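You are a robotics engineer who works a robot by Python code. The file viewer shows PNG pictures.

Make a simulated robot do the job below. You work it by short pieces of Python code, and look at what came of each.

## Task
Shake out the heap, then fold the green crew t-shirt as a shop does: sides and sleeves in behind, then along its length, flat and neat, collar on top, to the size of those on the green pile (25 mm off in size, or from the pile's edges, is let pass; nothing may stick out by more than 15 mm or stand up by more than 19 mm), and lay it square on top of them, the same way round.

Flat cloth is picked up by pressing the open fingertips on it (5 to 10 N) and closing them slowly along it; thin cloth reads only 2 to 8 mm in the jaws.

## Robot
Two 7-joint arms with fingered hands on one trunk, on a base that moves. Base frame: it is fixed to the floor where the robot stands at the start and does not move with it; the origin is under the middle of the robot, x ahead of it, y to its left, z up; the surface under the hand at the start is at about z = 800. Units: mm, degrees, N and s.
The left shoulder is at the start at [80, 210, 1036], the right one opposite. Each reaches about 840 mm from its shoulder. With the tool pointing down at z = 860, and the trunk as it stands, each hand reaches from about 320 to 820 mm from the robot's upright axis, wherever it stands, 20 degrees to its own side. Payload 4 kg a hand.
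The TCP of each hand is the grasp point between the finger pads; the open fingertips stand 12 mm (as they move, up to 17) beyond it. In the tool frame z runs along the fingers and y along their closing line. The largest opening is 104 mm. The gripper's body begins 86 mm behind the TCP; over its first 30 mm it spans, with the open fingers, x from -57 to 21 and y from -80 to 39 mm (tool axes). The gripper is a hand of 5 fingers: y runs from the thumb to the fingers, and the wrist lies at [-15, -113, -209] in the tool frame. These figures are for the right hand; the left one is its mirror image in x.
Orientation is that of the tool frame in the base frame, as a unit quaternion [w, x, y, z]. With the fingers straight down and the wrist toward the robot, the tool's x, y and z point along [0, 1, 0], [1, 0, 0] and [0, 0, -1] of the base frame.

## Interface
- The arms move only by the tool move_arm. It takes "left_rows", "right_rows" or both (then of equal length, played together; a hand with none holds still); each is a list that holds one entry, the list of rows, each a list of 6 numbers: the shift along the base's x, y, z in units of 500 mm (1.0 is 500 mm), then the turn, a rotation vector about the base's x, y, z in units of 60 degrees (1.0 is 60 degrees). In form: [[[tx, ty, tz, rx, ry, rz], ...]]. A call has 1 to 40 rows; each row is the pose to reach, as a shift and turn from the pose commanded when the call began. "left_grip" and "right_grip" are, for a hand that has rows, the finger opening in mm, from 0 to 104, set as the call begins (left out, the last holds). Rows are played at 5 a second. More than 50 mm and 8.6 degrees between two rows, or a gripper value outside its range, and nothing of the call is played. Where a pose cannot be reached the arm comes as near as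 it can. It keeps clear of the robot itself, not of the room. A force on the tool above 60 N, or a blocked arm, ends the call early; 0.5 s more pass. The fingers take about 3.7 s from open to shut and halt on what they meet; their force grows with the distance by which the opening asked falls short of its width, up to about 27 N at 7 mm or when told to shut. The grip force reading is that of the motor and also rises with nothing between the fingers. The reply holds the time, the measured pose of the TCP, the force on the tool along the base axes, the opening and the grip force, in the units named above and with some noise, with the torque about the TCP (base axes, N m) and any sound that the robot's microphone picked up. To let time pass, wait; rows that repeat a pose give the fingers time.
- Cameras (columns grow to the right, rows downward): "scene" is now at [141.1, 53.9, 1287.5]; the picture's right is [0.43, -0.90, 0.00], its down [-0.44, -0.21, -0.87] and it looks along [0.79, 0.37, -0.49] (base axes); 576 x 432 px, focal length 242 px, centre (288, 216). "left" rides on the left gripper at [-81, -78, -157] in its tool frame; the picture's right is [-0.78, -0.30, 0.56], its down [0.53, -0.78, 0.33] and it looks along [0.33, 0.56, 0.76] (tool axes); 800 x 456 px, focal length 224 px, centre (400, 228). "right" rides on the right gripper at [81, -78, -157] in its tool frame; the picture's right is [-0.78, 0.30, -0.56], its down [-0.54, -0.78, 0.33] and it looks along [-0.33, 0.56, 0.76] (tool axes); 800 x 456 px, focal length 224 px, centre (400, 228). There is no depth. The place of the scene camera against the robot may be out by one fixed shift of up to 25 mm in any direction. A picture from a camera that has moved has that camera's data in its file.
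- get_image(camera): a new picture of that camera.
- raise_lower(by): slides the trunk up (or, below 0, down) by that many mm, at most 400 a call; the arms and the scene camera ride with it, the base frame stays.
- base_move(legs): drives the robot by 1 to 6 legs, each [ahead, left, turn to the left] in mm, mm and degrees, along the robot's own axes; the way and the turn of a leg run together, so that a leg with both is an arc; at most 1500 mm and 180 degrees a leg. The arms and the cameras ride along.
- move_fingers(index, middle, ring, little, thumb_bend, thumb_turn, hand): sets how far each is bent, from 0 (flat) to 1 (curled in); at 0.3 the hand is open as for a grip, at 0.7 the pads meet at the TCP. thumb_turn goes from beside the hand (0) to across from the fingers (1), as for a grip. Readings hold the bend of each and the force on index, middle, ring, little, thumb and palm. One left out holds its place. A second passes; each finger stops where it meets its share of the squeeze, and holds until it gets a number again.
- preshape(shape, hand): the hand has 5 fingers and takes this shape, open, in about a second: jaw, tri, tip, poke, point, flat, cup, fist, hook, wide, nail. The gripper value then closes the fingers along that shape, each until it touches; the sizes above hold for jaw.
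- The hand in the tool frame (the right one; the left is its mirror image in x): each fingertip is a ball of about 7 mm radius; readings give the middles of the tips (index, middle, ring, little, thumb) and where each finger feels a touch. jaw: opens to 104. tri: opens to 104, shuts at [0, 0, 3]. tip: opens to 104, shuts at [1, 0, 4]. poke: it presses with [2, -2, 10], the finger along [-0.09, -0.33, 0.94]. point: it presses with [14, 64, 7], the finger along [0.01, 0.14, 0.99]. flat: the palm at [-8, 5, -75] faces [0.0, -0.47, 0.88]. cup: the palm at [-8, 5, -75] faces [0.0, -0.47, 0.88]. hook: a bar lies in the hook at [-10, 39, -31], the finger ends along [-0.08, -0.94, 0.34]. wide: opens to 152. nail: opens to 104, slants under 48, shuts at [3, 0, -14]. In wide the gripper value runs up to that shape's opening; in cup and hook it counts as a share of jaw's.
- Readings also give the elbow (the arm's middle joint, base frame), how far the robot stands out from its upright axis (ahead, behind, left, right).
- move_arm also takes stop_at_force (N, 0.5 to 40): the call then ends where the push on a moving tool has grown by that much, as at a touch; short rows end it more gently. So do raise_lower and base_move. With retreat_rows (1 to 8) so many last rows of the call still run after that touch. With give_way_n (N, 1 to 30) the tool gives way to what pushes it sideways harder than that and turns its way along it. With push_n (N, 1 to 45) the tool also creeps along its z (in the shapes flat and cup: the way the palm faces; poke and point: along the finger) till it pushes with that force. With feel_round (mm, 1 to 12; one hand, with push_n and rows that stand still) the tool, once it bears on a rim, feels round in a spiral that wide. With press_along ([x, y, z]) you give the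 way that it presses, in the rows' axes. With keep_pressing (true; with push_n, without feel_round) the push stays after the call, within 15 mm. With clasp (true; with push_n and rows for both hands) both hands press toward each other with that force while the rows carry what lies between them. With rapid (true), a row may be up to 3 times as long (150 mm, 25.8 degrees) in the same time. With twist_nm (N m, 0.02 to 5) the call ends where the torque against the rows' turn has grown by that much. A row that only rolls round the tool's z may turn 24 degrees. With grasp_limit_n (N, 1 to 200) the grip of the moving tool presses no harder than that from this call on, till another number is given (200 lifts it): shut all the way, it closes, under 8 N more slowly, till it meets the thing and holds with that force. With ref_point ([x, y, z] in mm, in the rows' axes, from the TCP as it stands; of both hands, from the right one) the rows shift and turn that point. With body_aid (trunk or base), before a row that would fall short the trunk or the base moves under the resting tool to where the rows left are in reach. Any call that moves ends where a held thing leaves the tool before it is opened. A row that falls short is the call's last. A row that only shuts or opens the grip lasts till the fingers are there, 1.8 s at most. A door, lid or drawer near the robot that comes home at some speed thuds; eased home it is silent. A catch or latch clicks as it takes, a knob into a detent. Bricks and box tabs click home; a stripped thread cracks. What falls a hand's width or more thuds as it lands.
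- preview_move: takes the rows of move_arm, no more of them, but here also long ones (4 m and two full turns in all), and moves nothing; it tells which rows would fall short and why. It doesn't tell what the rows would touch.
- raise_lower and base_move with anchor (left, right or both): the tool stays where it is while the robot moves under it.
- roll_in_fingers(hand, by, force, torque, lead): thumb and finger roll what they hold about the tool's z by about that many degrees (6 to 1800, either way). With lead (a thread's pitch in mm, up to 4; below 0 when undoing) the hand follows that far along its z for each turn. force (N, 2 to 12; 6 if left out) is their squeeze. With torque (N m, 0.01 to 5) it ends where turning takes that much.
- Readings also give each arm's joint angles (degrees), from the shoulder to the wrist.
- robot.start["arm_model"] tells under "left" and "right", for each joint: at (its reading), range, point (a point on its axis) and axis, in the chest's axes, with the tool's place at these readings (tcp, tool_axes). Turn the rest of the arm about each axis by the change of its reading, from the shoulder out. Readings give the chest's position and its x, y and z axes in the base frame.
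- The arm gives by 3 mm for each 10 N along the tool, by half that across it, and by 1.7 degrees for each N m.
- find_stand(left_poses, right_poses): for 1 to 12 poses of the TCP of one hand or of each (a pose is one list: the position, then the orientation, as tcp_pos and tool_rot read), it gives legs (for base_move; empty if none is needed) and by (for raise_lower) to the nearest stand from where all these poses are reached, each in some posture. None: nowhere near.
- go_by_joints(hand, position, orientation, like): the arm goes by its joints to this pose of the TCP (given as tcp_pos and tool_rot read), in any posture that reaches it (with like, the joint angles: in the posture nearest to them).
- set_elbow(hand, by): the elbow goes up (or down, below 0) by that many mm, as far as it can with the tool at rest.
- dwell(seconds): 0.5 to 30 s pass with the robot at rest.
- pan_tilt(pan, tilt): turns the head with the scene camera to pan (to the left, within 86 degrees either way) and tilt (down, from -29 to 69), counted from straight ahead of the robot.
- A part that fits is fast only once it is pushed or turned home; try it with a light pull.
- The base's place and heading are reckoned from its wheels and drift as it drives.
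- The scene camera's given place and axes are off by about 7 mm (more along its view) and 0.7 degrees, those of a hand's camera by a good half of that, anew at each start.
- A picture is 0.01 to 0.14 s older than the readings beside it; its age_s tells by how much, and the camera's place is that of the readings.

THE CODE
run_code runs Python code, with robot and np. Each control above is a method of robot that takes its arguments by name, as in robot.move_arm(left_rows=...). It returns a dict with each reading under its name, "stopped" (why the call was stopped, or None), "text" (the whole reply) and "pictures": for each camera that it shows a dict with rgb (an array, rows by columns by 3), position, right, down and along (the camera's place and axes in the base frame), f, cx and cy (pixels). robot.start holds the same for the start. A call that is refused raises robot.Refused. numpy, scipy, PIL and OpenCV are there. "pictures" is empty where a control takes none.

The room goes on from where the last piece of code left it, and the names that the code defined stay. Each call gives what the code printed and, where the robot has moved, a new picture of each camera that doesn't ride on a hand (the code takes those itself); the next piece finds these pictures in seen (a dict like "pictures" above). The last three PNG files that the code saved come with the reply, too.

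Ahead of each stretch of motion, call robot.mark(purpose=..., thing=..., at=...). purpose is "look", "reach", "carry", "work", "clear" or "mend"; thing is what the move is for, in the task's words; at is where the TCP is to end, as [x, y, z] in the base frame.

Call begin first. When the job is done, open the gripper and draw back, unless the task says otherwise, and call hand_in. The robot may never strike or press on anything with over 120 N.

Request:
begin()

```text
The code runs in /workdir/runs/start0.
t: 0.0
left_tcp_pos: [390.9, 471.6, 1019.4]
left_tool_rot: [0.0, 0.707, 0.707, -0.001]
left_wrist_force: [0.0, 0.0, 0.0]
left_ft_torque: [0.0, 0.0, 0.0]
left_opening: 103.7
left_grip_force: 0.0
left_shape: jaw
left_bend: [0.3, 0.3, 0.3, 0.3, 0.3, 0.97]
left_finger forces: [0.0, 0.0, 0.0, 0.0, 0.1, 0.1]
left_fingertips: [[-6.6, 57.5, 2.9], [10.8, 58.9, 4.1], [28.2, 60.2, -0.1], [42.6, 56.7, -19.4], [-0.5, -58.9, 2.2]]
left_joint angles: [90.6, 89.3, -45.1, 91.9, 90.0, -97.9, 1.0]
left_elbow: [63.0, 510.0, 1019.0]
right_tcp_pos: [606.7, 29.3, 1067.2]
right_tool_rot: [0.001, 0.708, 0.706, -0.003]
right_wrist_force: [0.0, 0.0, 0.0]
right_ft_torque: [0.0, 0.0, 0.0]
right_opening: 103.7
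right_grip_force: 0.0
right_shape: jaw
right_bend: [0.3, 0.3, 0.3, 0.3, 0.3, 0.97]
right_finger forces: [0.0, 0.0, 0.0, 0.0, 0.1, 0.1]
right_fingertips: [[6.0, 57.8, 2.9], [-12.0, 58.9, 3.6], [-28.4, 59.1, -0.3], [-42.5, 57.3, -19.3], [-0.3, -58.9, 1.1]]
right_joint angles: [-43.9, 96.9, 33.8, 50.2, -55.9, -98.6, 4.5]
right_elbow: [288.0, 6.0, 1056.0]
trunk travel left (down, up): [-411.0, 429.0]
robot x, y, heading: [1.1, -2.1, -0.1]
stands out: [680.0, 270.0, 560.0, 300.0]
chest position: [2.4, 2.1, 1036.3]
chest axes: [[1.0, 0.0, -0.0023], [0.0, 1.0, -0.002], [0.0023, 0.002, 1.0]]
head pan, tilt: [25.4, 29.2]
at 0 s; pictures: scene
```

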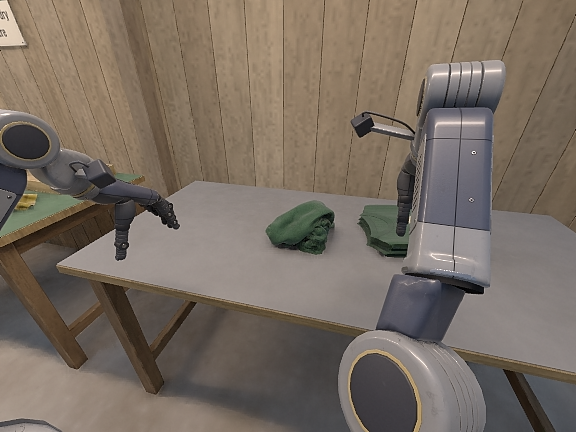

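```python
from PIL import Image
import json
print(robot.start.keys())
print(robot.start['arm_model'])
def save(p,name,scale=1):
    im=Image.fromarray(p['rgb'])
    if scale!=1: im=im.resize((int(im.width*scale),int(im.height*scale)),Image.LANCZOS)
    im.save(name)
P={}
for c in ['scene','left','right']:
    r=robot.get_image(camera=c)
    P[c]=r['pictures'][c]
    print(c,{k:v for k,v in P[c].items() if k!='rgb'})
    save(P[c],c+'.png',2)
print(r['text'])
```

```text
dict_keys(['stopped', 'text', 't', 'left_tcp_pos', 'left_tool_rot', 'left_wrist_force', 'left_ft_torque', 'left_opening', 'left_grip_force', 'left_shape', 'left_bend', 'left_finger forces', 'left_fingertips', 'left_joint angles', 'left_elbow', 'right_tcp_pos', 'right_tool_rot', 'right_wrist_force', 'right_ft_torque', 'right_opening', 'right_grip_force', 'right_shape', 'right_bend', 'right_finger forces', 'right_fingertips', 'right_joint angles', 'right_elbow', 'trunk travel left (down, up)', 'robot x, y, heading', 'stands out', 'chest position', 'chest axes', 'head pan, tilt', 'pictures', 'arm_model'])
{'left': {'at': [90.56, 89.33, -45.05, 91.88, 90.03, -97.92, 0.99], 'range': [[-107.0, 107.0], [-66.0, 124.0], [-147.0, 147.0], [2.0, 147.0], [-164.0, 164.0], [-115.0, 115.0], [-172.0, 172.0]], 'point': [[77.5, 207.7, 70.7], [77.6, 207.9, 0.7], [76.7, 297.9, -0.2], [60.6, 507.6, -16.4], [128.1, 485.7, 51.3], [272.1, 481.8, 195.8], [314.4, 482.0, 140.0]], 'axis': [[-0.0023, -0.002, 1.0], [0.9999, 0.0098, 0.0023], [0.0098, -0.9999, 0.0097], [0.7082, 0.0001, -0.7061], [-0.7059, 0.0191, -0.708], [-0.0138, -0.9998, -0.0132], [-0.6042, -0.0022, 0.7968]], 'slides': [False, False, False, False, False, False, False], 'tcp': [386.2, 467.4, -13.1], 'tool_axes': [[0.0, 1.0, 0.0028], [1.0, -0.0001, 0.003], [0.003, 0.0028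, -1.0]]}, 'right': {'at': [-43.88, 96.95, 33.81, 50.18, -55.88, -98.57, 4.5], 'range': [[-107.0, 107.0], [-66.0, 124.0], [-147.0, 147.0], [2.0, 147.0], [-164.0, 164.0], [-115.0, 115.0], [-172.0, 172.0]], 'point': [[77.5, -212.3, 69.8], [77.6, -212.1, -0.2], [142.0, -150.2, 11.0], [285.9, 3.7, 20.6], [345.9, -5.5, 97.6], [488.1, 10.4, 243.0], [530.3, 10.2, 187.1]], 'axis': [[0.0023, 0.002, -1.0], [0.6932, -0.7208, 0.0001], [0.7152, 0.6879, 0.124], [0.6257, -0.5511, -0.552], [0.6972, 0.0777, 0.7127], [0.0613, -0.9969, 0.0487], [0.6024, -0.002, -0.7982]], 'slides': [False, False, False, False, False, False, False], 'tcp': [601.7, 24.9, 33.9], 'tool_axes': [[0.0014, 1.0, -0.0014], [1.0, -0.0014, 0.0007], [0.0007, -0.0014, -1.0]]}}
scene {'position': array([ 141.1,   53.9, 1287.5]), 'right': array([ 4.282e-01, -9.037e-01,  9.000e-04]), 'down': array([-0.4433, -0.2109, -0.8712]), 'along': array([ 0.7875,  0.3727, -0.4909]), 'f': 242.5, 'cx': 288.0, 'cy': 216.0, 'age_s': 0.016}
left {'position': array([ 313.4,  390.7, 1175.8]), 'right': array([-0.2959, -0.7775, -0.555 ]), 'down': array([-0.7778,  0.5333, -0.3325]), 'along': array([ 0.5545,  0.3332, -0.7626]), 'f': 223.7, 'cx': 400.0, 'cy': 228.0, 'age_s': 0.019}
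right {'position': array([ 529.1,  111.6, 1225. ]), 'right': array([ 0.298 , -0.7726,  0.5605]), 'down': array([-0.7779, -0.5369, -0.3264]), 'along': array([ 0.5531, -0.3388, -0.7611]), 'f': 223.7, 'cx': 400.0, 'cy': 228.0, 'age_s': 0.021}
taken
at 0 s; pictures: scene.png, left.png, right.png
```

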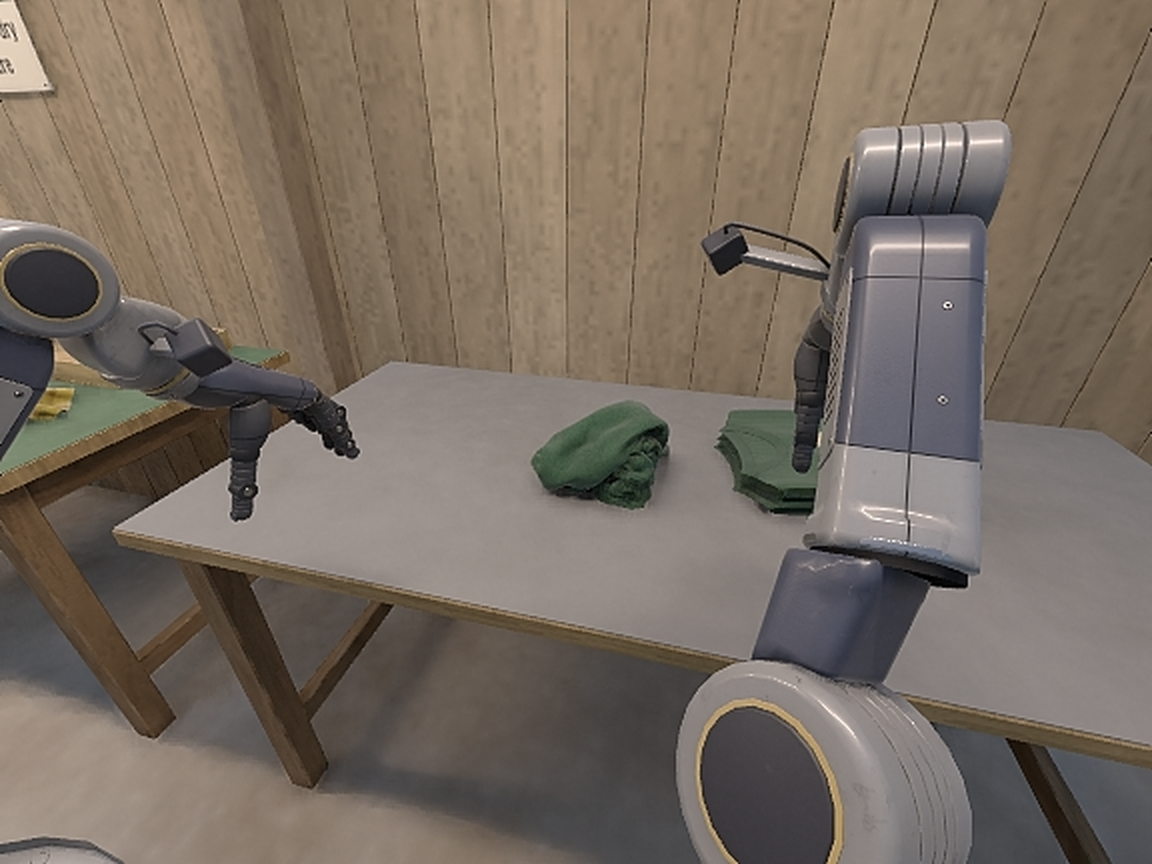

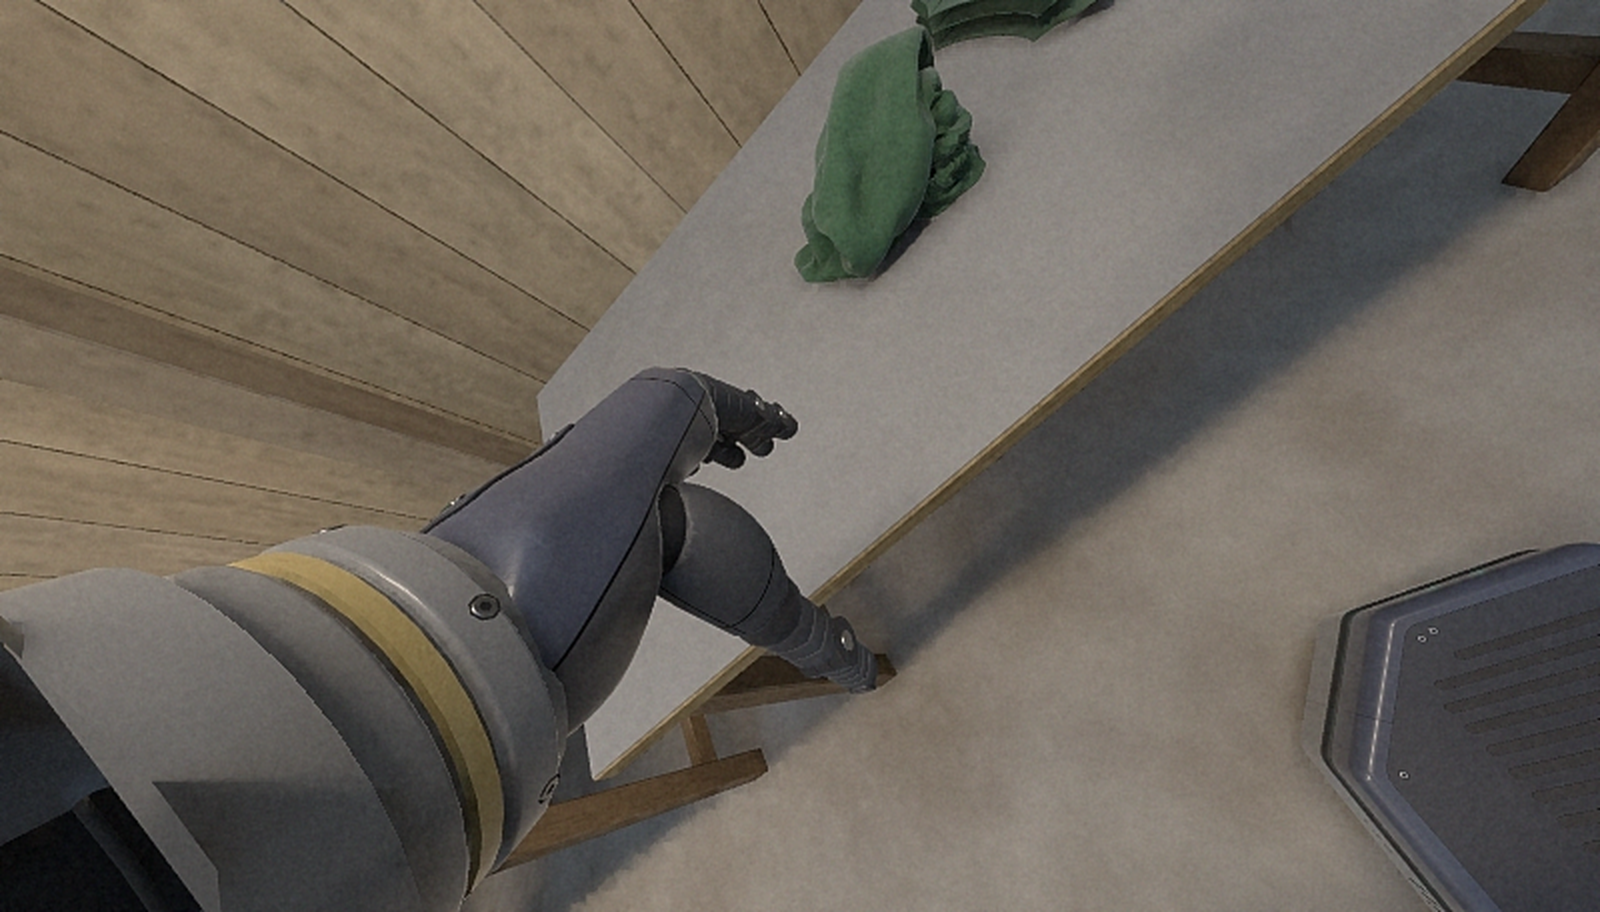

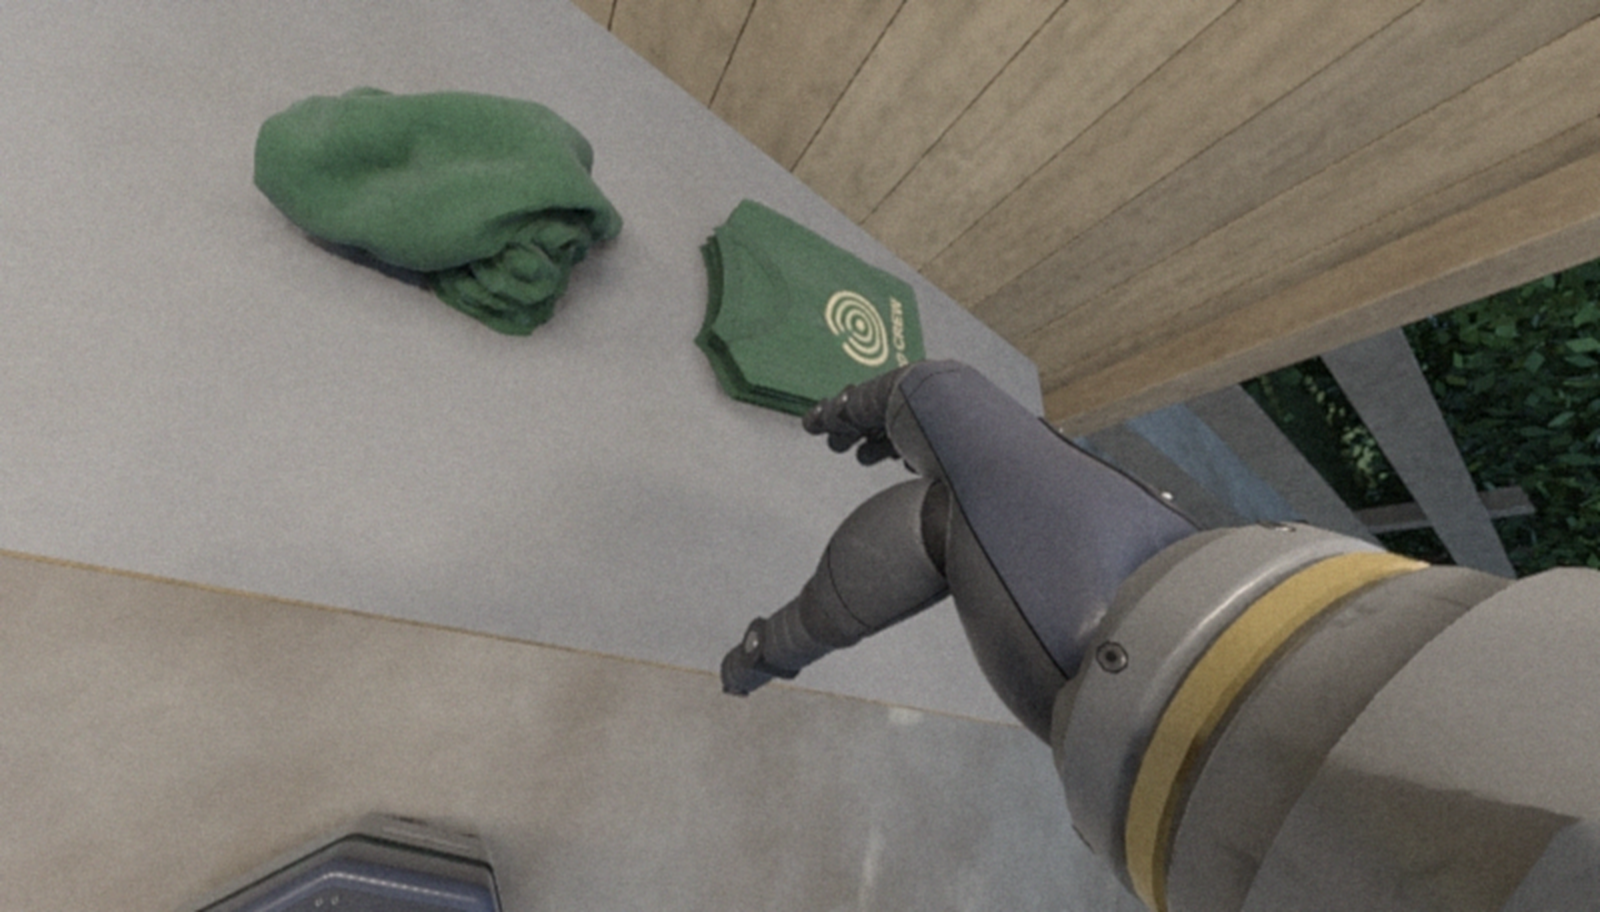

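```python
import cv2
from scipy.spatial.transform import Rotation as R
def ray(p,u,v):
    d=np.array(p['along'])+(u-p['cx'])/p['f']*np.array(p['right'])+(v-p['cy'])/p['f']*np.array(p['down'])
    return np.array(p['position'],float),d/np.linalg.norm(d)
def onz(p,u,v,z=800):
    o,d=ray(p,u,v); return o+d*(z-o[2])/d[2]
def proj(p,X):
    X=np.asarray(X,float)-np.array(p['position'])
    a=X@np.array(p['along'])
    return np.stack([p['cx']+p['f']*(X@np.array(p['right']))/a,p['cy']+p['f']*(X@np.array(p['down']))/a],-1)
def tri(obs):
    A=np.zeros((3,3));b=np.zeros(3)
    for p,u,v in obs:
        o,d=ray(p,u,v);M=np.eye(3)-np.outer(d,d);A+=M;b+=M@o
    X=np.linalg.solve(A,b)
    return X,[float(np.linalg.norm(np.cross(X-ray(p,u,v)[0],ray(p,u,v)[1]))) for p,u,v in obs]
def ortho(p,z=800,xr=(250,1250),yr=(-800,1000),s=0.8,grid=100,name=None):
    xs=np.arange(xr[1],xr[0],-1/s);ys=np.arange(yr[1],yr[0],-1/s)
    Y,X=np.meshgrid(ys,xs)
    Pt=np.stack([X,Y,np.full_like(X,z)],-1)
    uv=proj(p,Pt).astype(np.float32)
    a=(Pt-np.array(p['position']))@np.array(p['along'])
    uv[a<=1]=-10
    im=cv2.remap(np.ascontiguousarray(p['rgb']),uv[...,0]-0.5,uv[...,1]-0.5,cv2.INTER_CUBIC)
    if grid:
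        ov=im.copy()
        for x in range(int(np.ceil(xr[0]/grid)*grid),int(xr[1]),grid):
            r=int((xr[1]-x)*s);cv2.line(ov,(0,r),(im.shape[1],r),(255,255,0),1)
        for y in range(int(np.ceil(yr[0]/grid)*grid),int(yr[1]),grid):
            c=int((yr[1]-y)*s);cv2.line(ov,(c,0),(c,im.shape[0]),(255,255,0),1)
        im=cv2.addWeighted(ov,0.3,im,0.7,0)
        for x in range(int(np.ceil(xr[0]/grid)*grid),int(xr[1]),grid):
            cv2.putText(im,str(x),(2,int((xr[1]-x)*s)-2),0,0.45,(255,0,0),1)
        for y in range(int(np.ceil(yr[0]/grid)*grid),int(yr[1]),grid):
            cv2.putText(im,str(y),(int((yr[1]-y)*s)+2,12),0,0.45,(255,0,0),1)
    if name: Image.fromarray(im).save(name)
    return im
P0=dict(P)
for c in P: ortho(P[c],name='o_'+c+'.png',xr=(200,1400))
```

```text
at 0 s; pictures: o_scene.png, o_left.png, o_right.png
```

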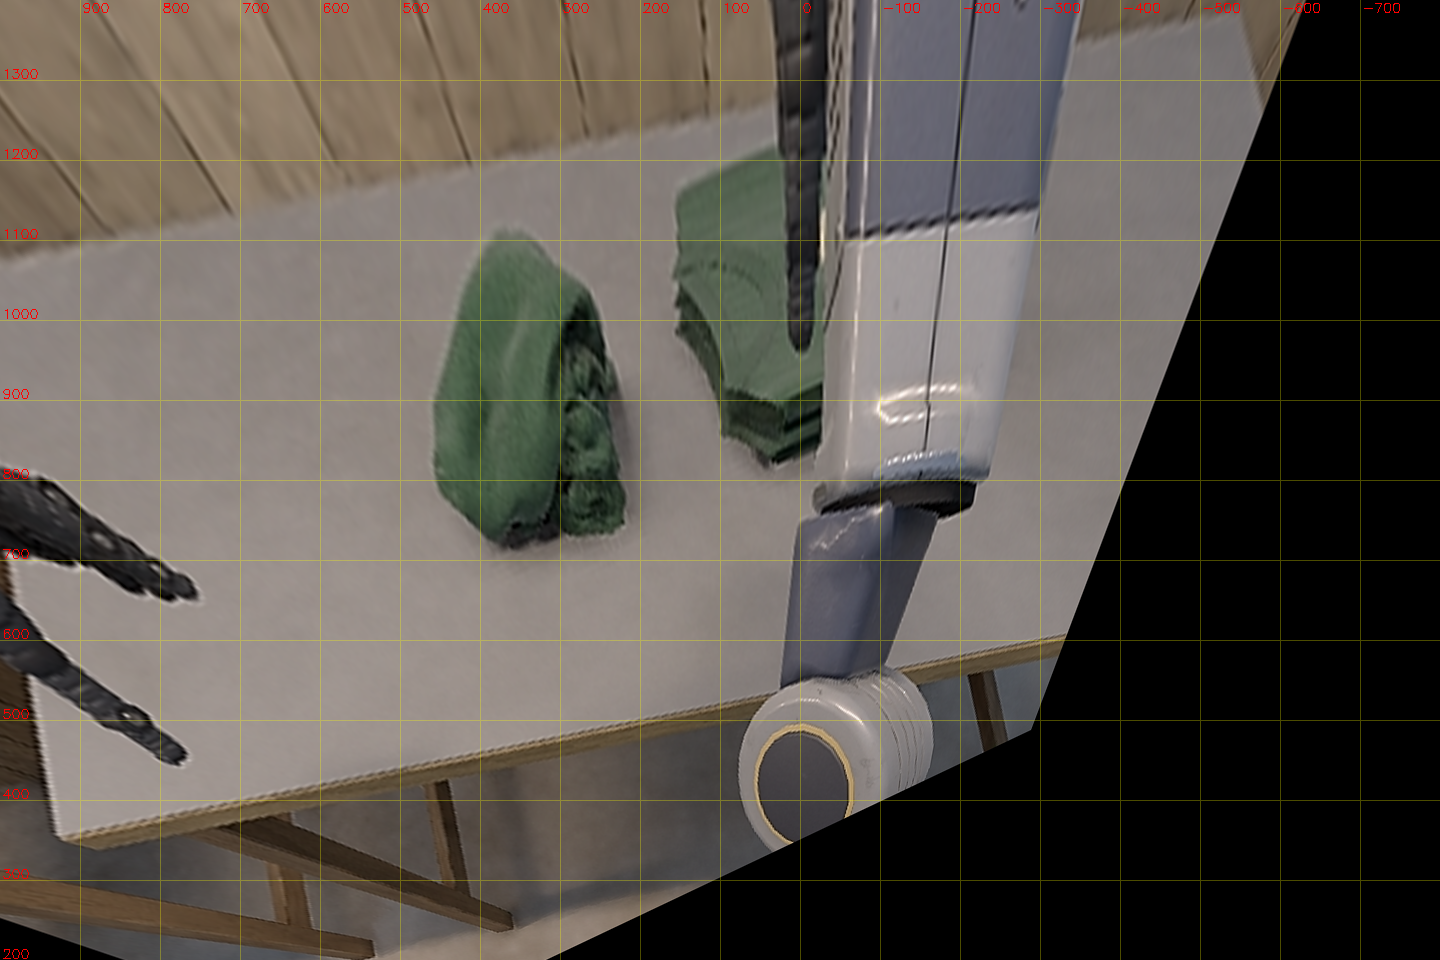

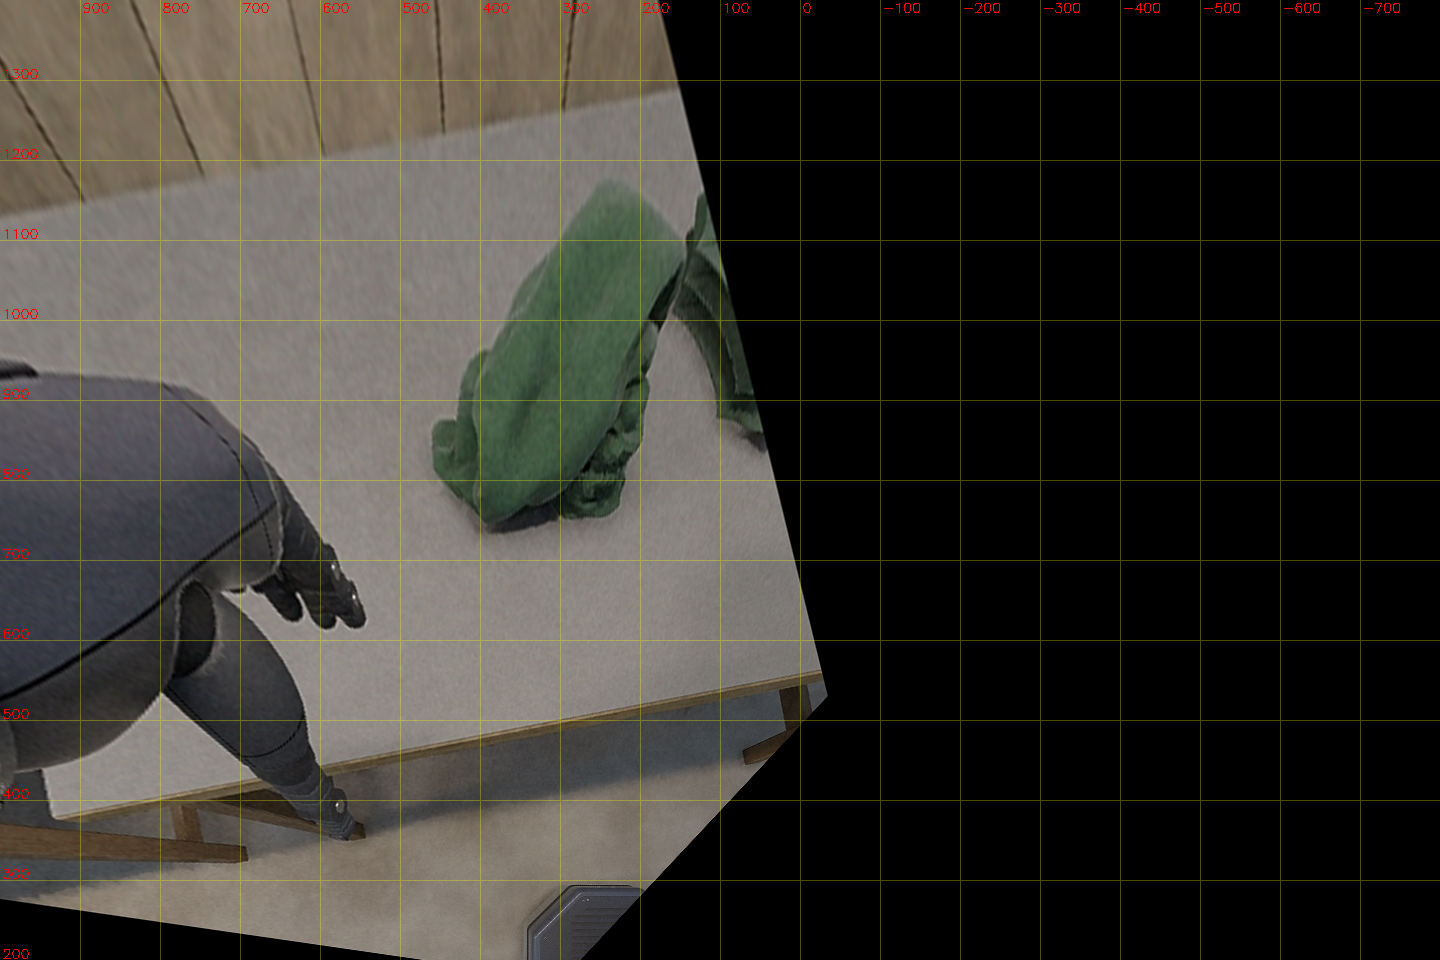

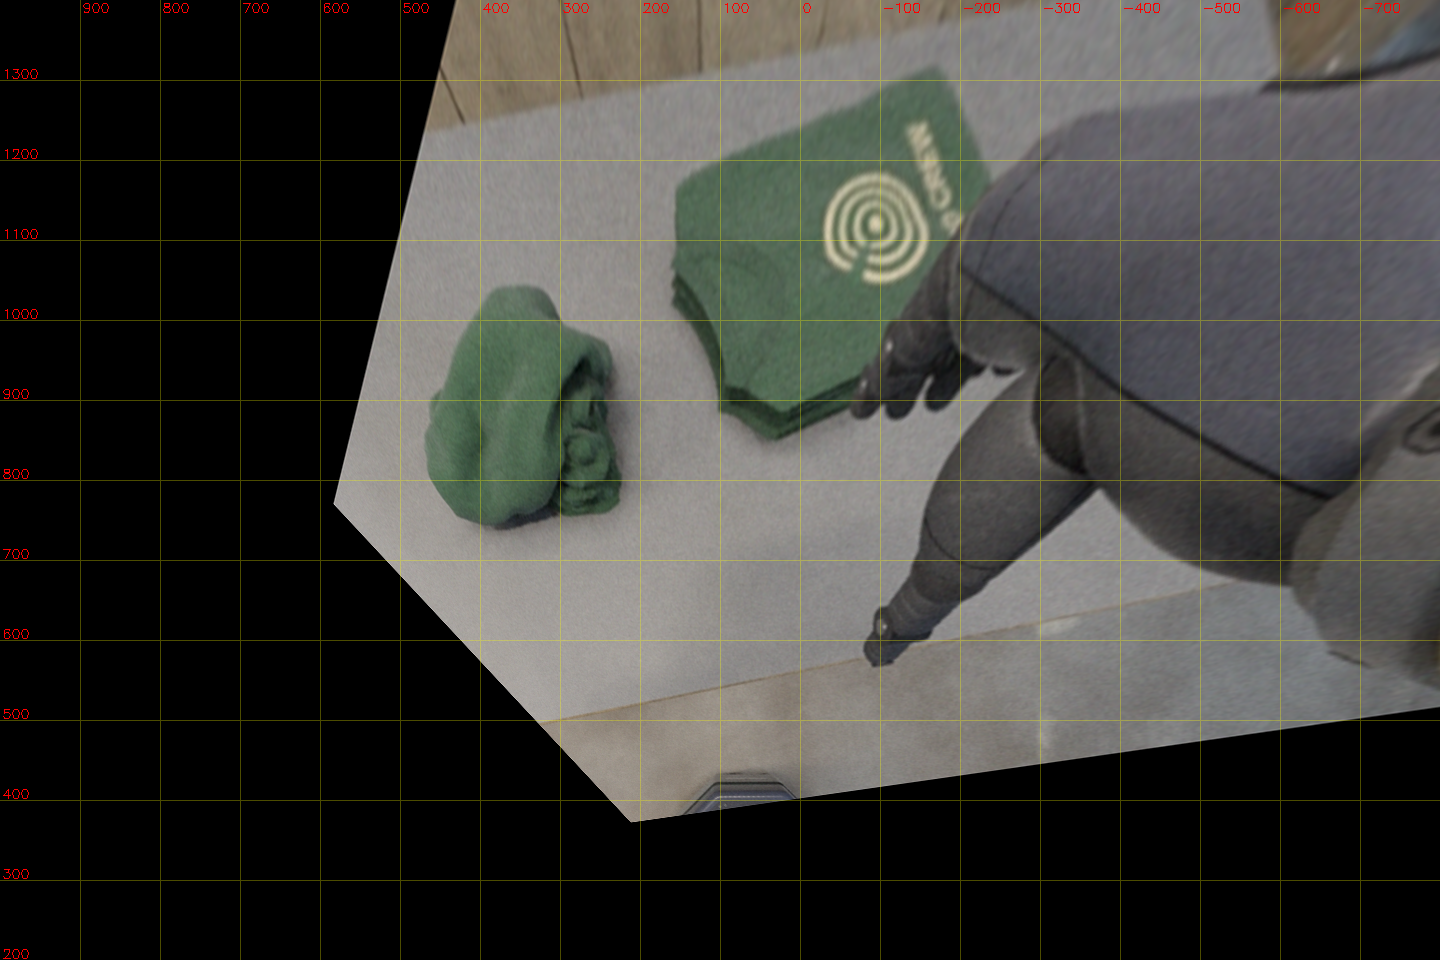

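```python
def crop(p,u0,v0,u1,v1,s,name,gain=1.0,step=20):
    im=p['rgb'][v0:v1,u0:u1].astype(np.float32)*gain
    im=cv2.resize(np.clip(im,0,255).astype(np.uint8),None,fx=s,fy=s,interpolation=cv2.INTER_CUBIC)
    for u in range((u0//step+1)*step,u1,step):
        cv2.line(im,(int((u-u0)*s),0),(int((u-u0)*s),8),(255,0,0),1);cv2.putText(im,str(u),(int((u-u0)*s)-12,20),0,0.4,(255,0,0),1)
    for v in range((v0//step+1)*step,v1,step):
        cv2.line(im,(0,int((v-v0)*s)),(8,int((v-v0)*s)),(255,0,0),1);cv2.putText(im,str(v),(10,int((v-v0)*s)+4),0,0.4,(255,0,0),1)
    if name: Image.fromarray(im).save(name)
    return im
def grab(c,n=1):
    ps=[robot.get_image(camera=c)['pictures'][c] for i in range(n)]
    p=dict(ps[-1]); p['rgb']=np.mean([q['rgb'].astype(np.float32) for q in ps],0).round().astype(np.uint8)
    return p
P={c:grab(c,4) for c in ['scene','left','right']}
P0=dict(P)
crop(P['right'],110,20,490,230,4,'a.png',1.4)
crop(P['scene'],250,180,430,280,8,'b.png',1.4)
crop(P['left'],380,0,580,160,6,'c.png',1.6)
print(robot.dwell.__doc__)
```

```text
None
at 0 s; pictures: a.png, b.png, c.png
```

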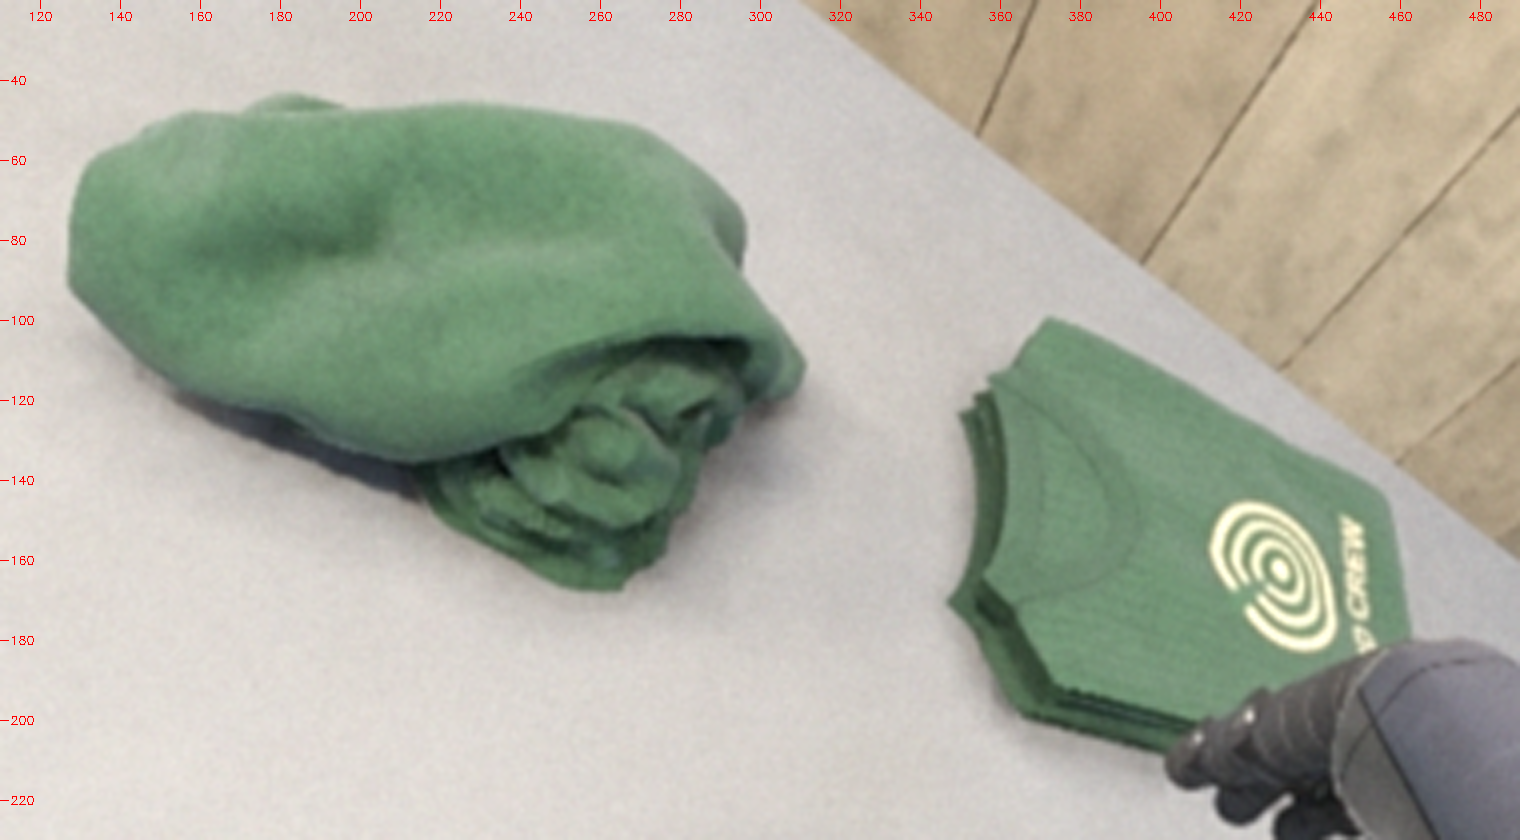

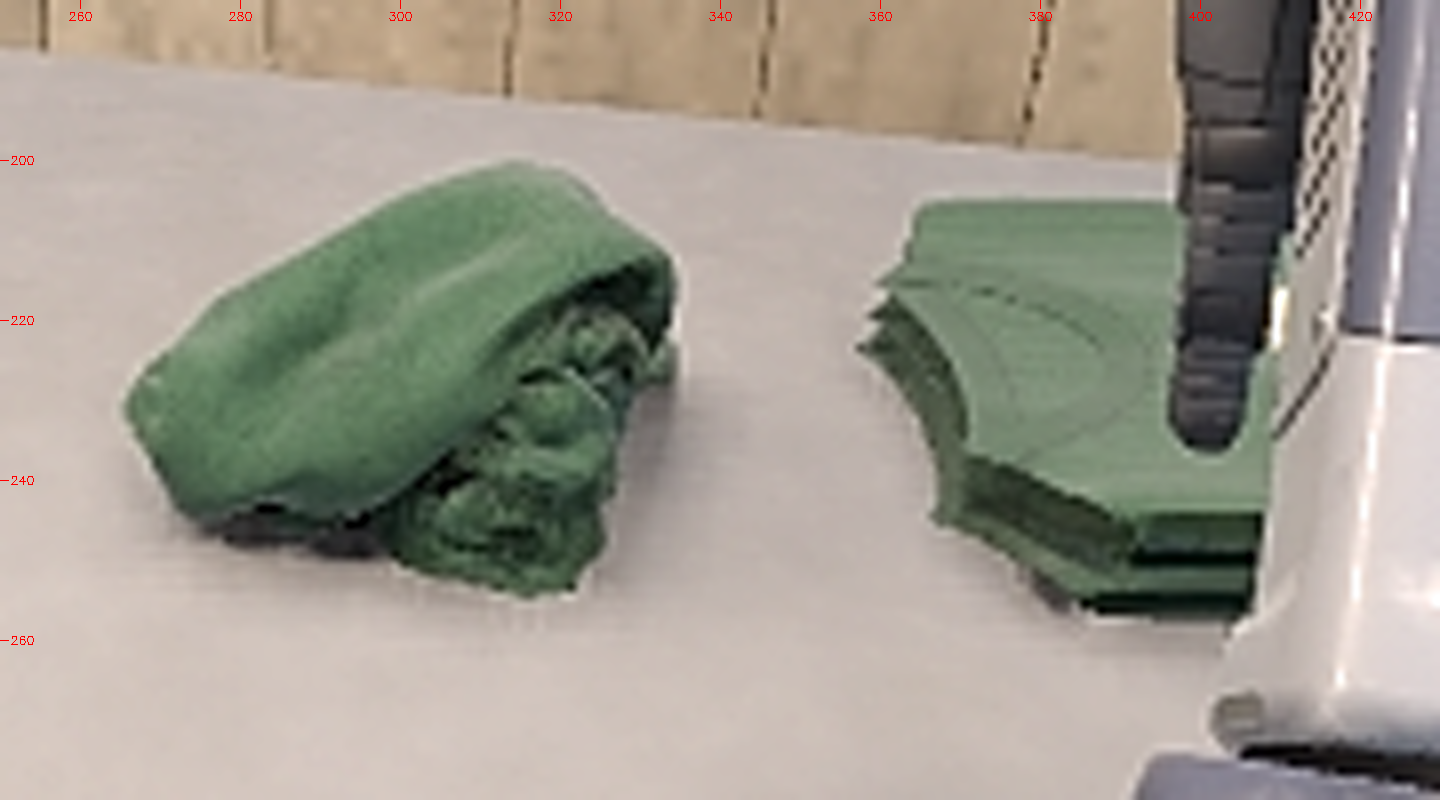

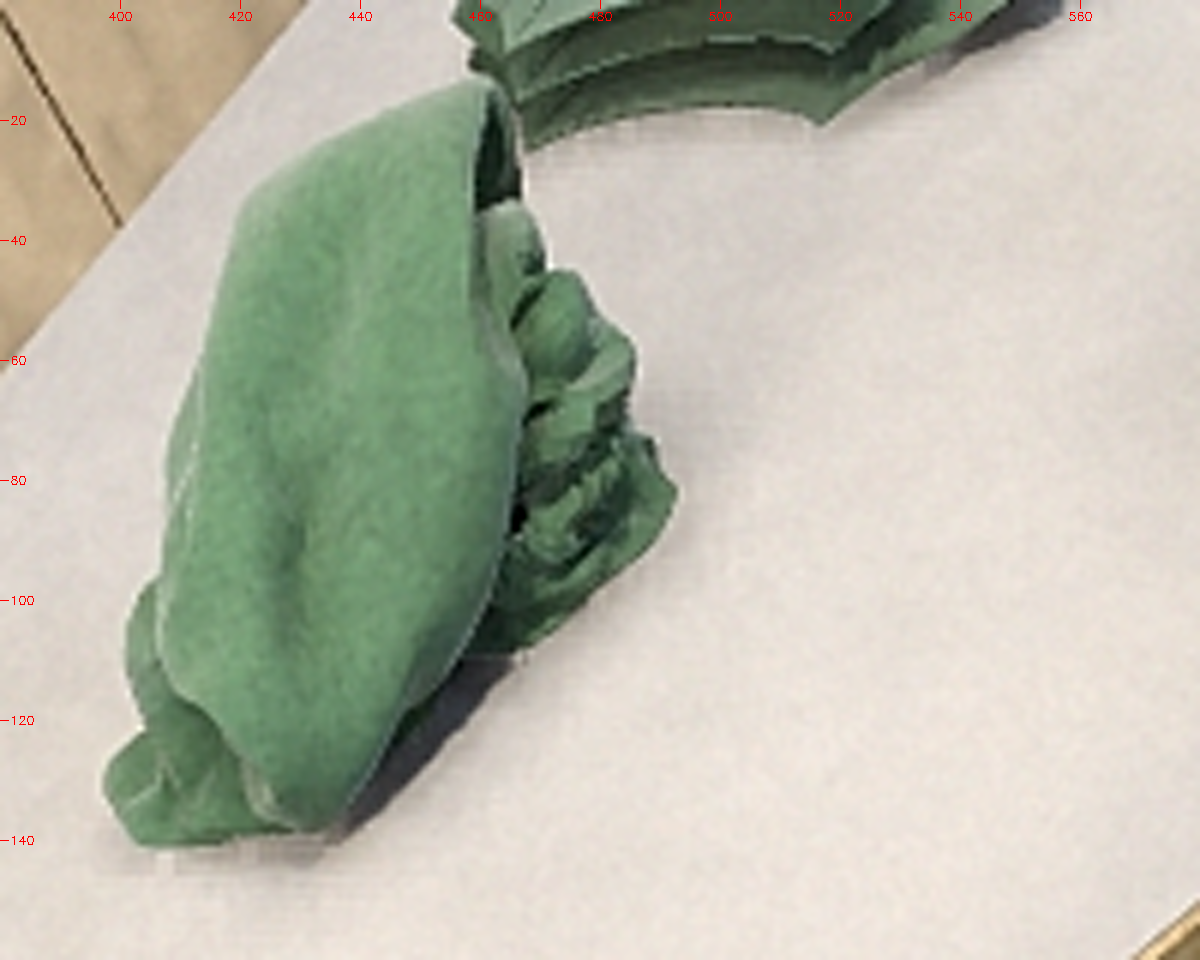

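```python
np.set_printoptions(precision=1,suppress=True)
S,L,Rr=P['scene'],P['left'],P['right']
print('neck near top',tri([(S,370.8,237),(Rr,355.6,164.5)]))
print('neck far top',tri([(S,359.5,215),(Rr,357,114.5)]))
print('shoulder near top',tri([(S,392.5,244),(Rr,374,192)]))
print('shoulder far top',tri([(S,364.8,205.5),(Rr,372.5,99.5)]))
print('neck near bottom',tri([(L,517,21),(Rr,346.8,170.5)]), tri([(L,517,21),(S,366.5,245)]))
print('heap corner',tri([(L,493,82),(Rr,265,167.5)]))
print('heap apex',tri([(L,461,14),(Rr,293,104)]),tri([(S,332,212),(Rr,293,104)]))
print('table corner',tri([(L,297.5,389),(S,57,265)]))
print('far corner',tri([(L,269,199),(S,194.5,181)]))
for z in (780,790,800,810,820):
    a=onz(Rr,0,274,z);b=onz(Rr,500,361,z);c=onz(L,297.5,388,z);d=onz(L,760,0,z)
    n=np.array([b[1]-a[1],a[0]-b[0],0]);n/=-np.linalg.norm(n)
    e=onz(Rr,285,0,z);f=onz(Rr,515,180,z);g=onz(L,430,0,z);h=onz(L,269,199,z)
    print(z,np.degrees(np.arctan2(n[1],n[0])),np.array([q@n for q in (a,b,c,d,e,f,g,h)]))
crop(P['left'],560,200,800,456,4,'a.png',1.5)
crop(P['right'],60,380,300,456,4,'b.png',1.5)
for q in [(665,306),(660,378),(782,272),(700,456)]: print(onz(L,*q,z=100),onz(L,*q,z=200),onz(L,*q,z=300))
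for q in [(178,418),(243,433),(100,455)]: print(onz(Rr,*q,z=100),onz(Rr,*q,z=200),onz(Rr,*q,z=300))
```

```text
neck near top (array([926.9,  93.7, 790.8]), [0.49711296710247205, 0.4971129671025055])
neck far top (array([1086.2,  163.7,  784.9]), [0.7490618645859191, 0.7490618645859715])
shoulder near top (array([866.9,  23.9, 820.4]), [2.6428189354654084, 2.6428189354653964])
shoulder far top (array([1187.6,  157.9,  785.1]), [2.2160712830542426, 2.2160712830542613])
neck near bottom (array([888.7, 101.3, 794.9]), [2.2120160843390915, 2.2120160843390786]) (array([882.8, 100.5, 789.5]), [6.03373595716421, 6.033735957164234])
heap corner (array([775. , 226. , 796.1]), [1.806578634825253, 1.8065786348253263])
heap apex (array([825.9, 227.3, 925.4]), [0.39017606918956577, 0.39017606918966147]) (array([846.9, 230.5, 903.5]), [5.149662791225535, 5.149662791225657])
table corner (array([ 388.3, 1047.7,  724.4]), [6.79026645686156, 6.790266456861613])
far corner (array([966.9, 957.9, 856.3]), [7.955096386615572, 7.955096386615591])
780 11.517971550919965 [ 552.7  552.7  568.1  553.9 1341.6 1348.8 1353.2 1343.9]
790 11.517971550919965 [ 552.4  552.4  563.4  549.7 1323.6 1330.7 1328.7 1319.6]
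800 11.517971550919968 [ 552.2  552.2  558.8  545.4 1305.6 1312.5 1304.3 1295.4]
810 11.517971550919968 [ 551.9  551.9  554.2  541.1 1287.6 1294.3 1279.8 1271.2]
820 11.517971550919965 [ 551.6  551.6  549.6  536.9 1269.6 1276.2 1255.4 1247. ]
[266.3 109.2 100. ] [270.7 135.4 200. ] [275.1 161.5 300. ]
[108.2 250.3 100. ] [127.3 263.3 200. ] [146.4 276.4 300. ]
[ 250.5 -148.2  100. ] [256.4 -98.1 200. ] [262.2 -48.1 300. ]
[-56.7 294.  100. ] [-22.3 303.  200. ] [ 12.1 312.  300. ]
[244.5  91.8 100. ] [269.8  93.5 200. ] [295.1  95.3 300. ]
[ 243.6 -111.7  100. ] [269.  -91.9 200. ] [294.3 -72.  300. ]
[141.1 204.6 100. ] [175.6 196.4 200. ] [210.1 188.1 300. ]
at 0 s; pictures: a.png, b.png
```

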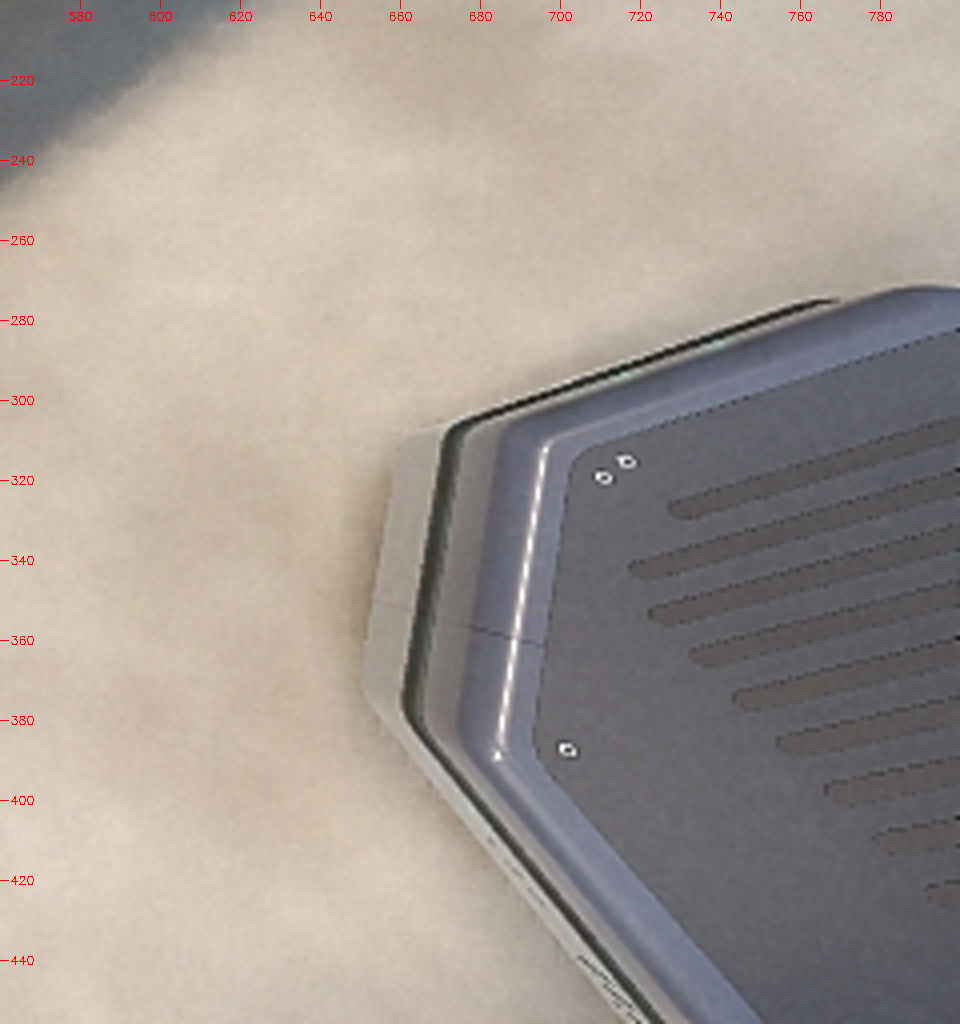

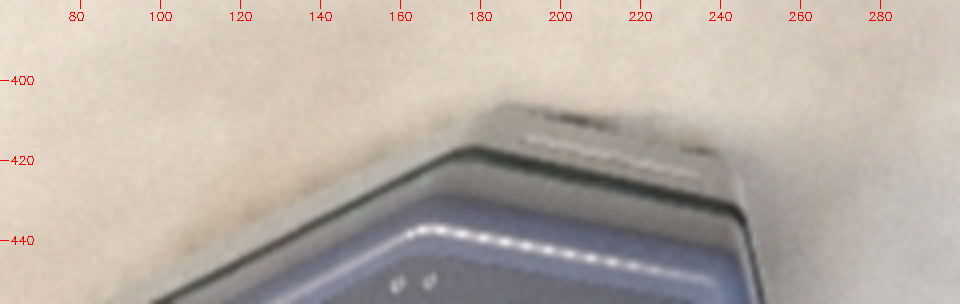

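```python
for z in (830,850,870):
    a=onz(Rr,372.5,99.5,z);b=onz(Rr,374,192,z);c=onz(Rr,456,143,z);n1=onz(Rr,357,114.5,z);n2=onz(Rr,355.6,164.5,z)
    print(z,a,b,c,np.linalg.norm(a-b),np.linalg.norm(a-c),np.linalg.norm(n1-n2))
print('other table',onz(S,144,177,800),onz(S,0,238,800))
TH=np.radians(11.5)
RT=R.from_euler('z',TH)
def T2B(p): return RT.apply(np.asarray(p,float))
def B2T(p): return RT.inv().apply(np.asarray(p,float))
ST=dict(robot.start)
def upd(r):
    for k,v in r.items():
        if k not in('pictures',): ST[k]=v
    return r
def leg_to(u,v,head):
    x,y,h=ST['robot x, y, heading']
    g=T2B([u,v,0])[:2]-np.array([x,y])
    h0=np.radians(h);d=np.array([[np.cos(h0),np.sin(h0)],[-np.sin(h0),np.cos(h0)]])@g
    t=TH+np.radians(head)-h0
    V=np.eye(2) if abs(t)<1e-4 else np.array([[np.sin(t),-(1-np.cos(t))],[1-np.cos(t),np.sin(t)]])/t
    a=np.linalg.solve(V,d)
    return [float(a[0]),float(a[1]),float(np.degrees(t))]
lg=leg_to(260,370,0);print(lg)
robot.mark(purpose='reach',thing='heap (green crew t-shirt)',at=[770,520,1067])
r=upd(robot.base_move(legs=[lg]));print(r['text'])
r=upd(robot.pan_tilt(pan=0,tilt=42))
P={c:grab(c,3) for c in ['scene','left','right']}
save(P['right'],'a.png',2);save(P['left'],'b.png',1.5)
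```

```text
830 [1121.3  151.3  830. ] [857.7  28.6 830. ] [1263.2 -149.4  830. ] 290.7889760114207 332.4866403988178 151.72041167761026
850 [1091.3  149.3  850. ] [841.1  32.8 850. ] [1226.1 -136.2  850. ] 276.06548355514605 315.6518737963461 144.03836551671873
870 [1061.4  147.3  870. ] [824.4  37.  870. ] [1188.9 -122.9  870. ] 261.34199109887163 298.8171071938742 136.35631935582688
other table [ 979.9 1362.8  800. ] [ 344.9 1272.1  800. ]
[220.76902037956287, 397.2574918503907, 11.6]
t: 3.4
left_tcp_pos: [462.8, 969.4, 1019.5]
left_tool_rot: [0.0, 0.628, 0.778, -0.001]
left_wrist_force: [0.7, 0.4, -0.1]
left_ft_torque: [-0.08, -0.1, 0.12]
left_opening: 103.7
left_grip_force: 0.1
left_shape: jaw
left_bend: [0.3, 0.3, 0.3, 0.3, 0.3, 0.97]
left_finger forces: [0.0, 0.0, 0.0, 0.0, 0.0, 0.0]
left_fingertips: [[-6.6, 57.5, 2.9], [10.8, 58.9, 4.1], [28.2, 60.2, -0.1], [42.6, 56.7, -19.4], [-0.5, -58.9, 2.2]]
left_joint angles: [90.5, 89.3, -45.0, 91.8, 90.1, -98.0, 1.0]
left_elbow: [134.0, 938.0, 1019.0]
right_tcp_pos: [767.2, 582.4, 1067.4]
right_tool_rot: [0.001, 0.629, 0.778, -0.004]
right_wrist_force: [-0.6, 1.0, 1.2]
right_ft_torque: [-0.17, -0.13, -0.04]
right_opening: 103.7
right_grip_force: 0.1
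right_shape: jaw
right_bend: [0.3, 0.3, 0.3, 0.3, 0.3, 0.97]
right_finger forces: [0.0, 0.0, 0.0, 0.0, 0.1, 0.0]
right_fingertips: [[6.0, 57.8, 2.9], [-12.0, 58.9, 3.6], [-28.4, 59.1, -0.3], [-42.5, 57.3, -19.3], [-0.3, -58.9, 1.1]]
right_joint angles: [-43.8, 97.0, 33.8, 50.1, -55.9, -98.6, 4.5]
right_elbow: [461.0, 493.0, 1056.0]
trunk travel left (down, up): [-411.0, 429.0]
robot x, y, heading: [179.9, 428.8, 12.1]
stands out: [680.0, 270.0, 560.0, 300.0]
chest position: [182.2, 428.6, 1036.3]
chest axes: [[0.9774, 0.2113, -0.0022], [-0.2113, 0.9774, -0.0019], [0.0018, 0.0024, 1.0]]
head pan, tilt: [25.4, 29.2]
at 5 s; pictures: scene, a.png, b.png
```

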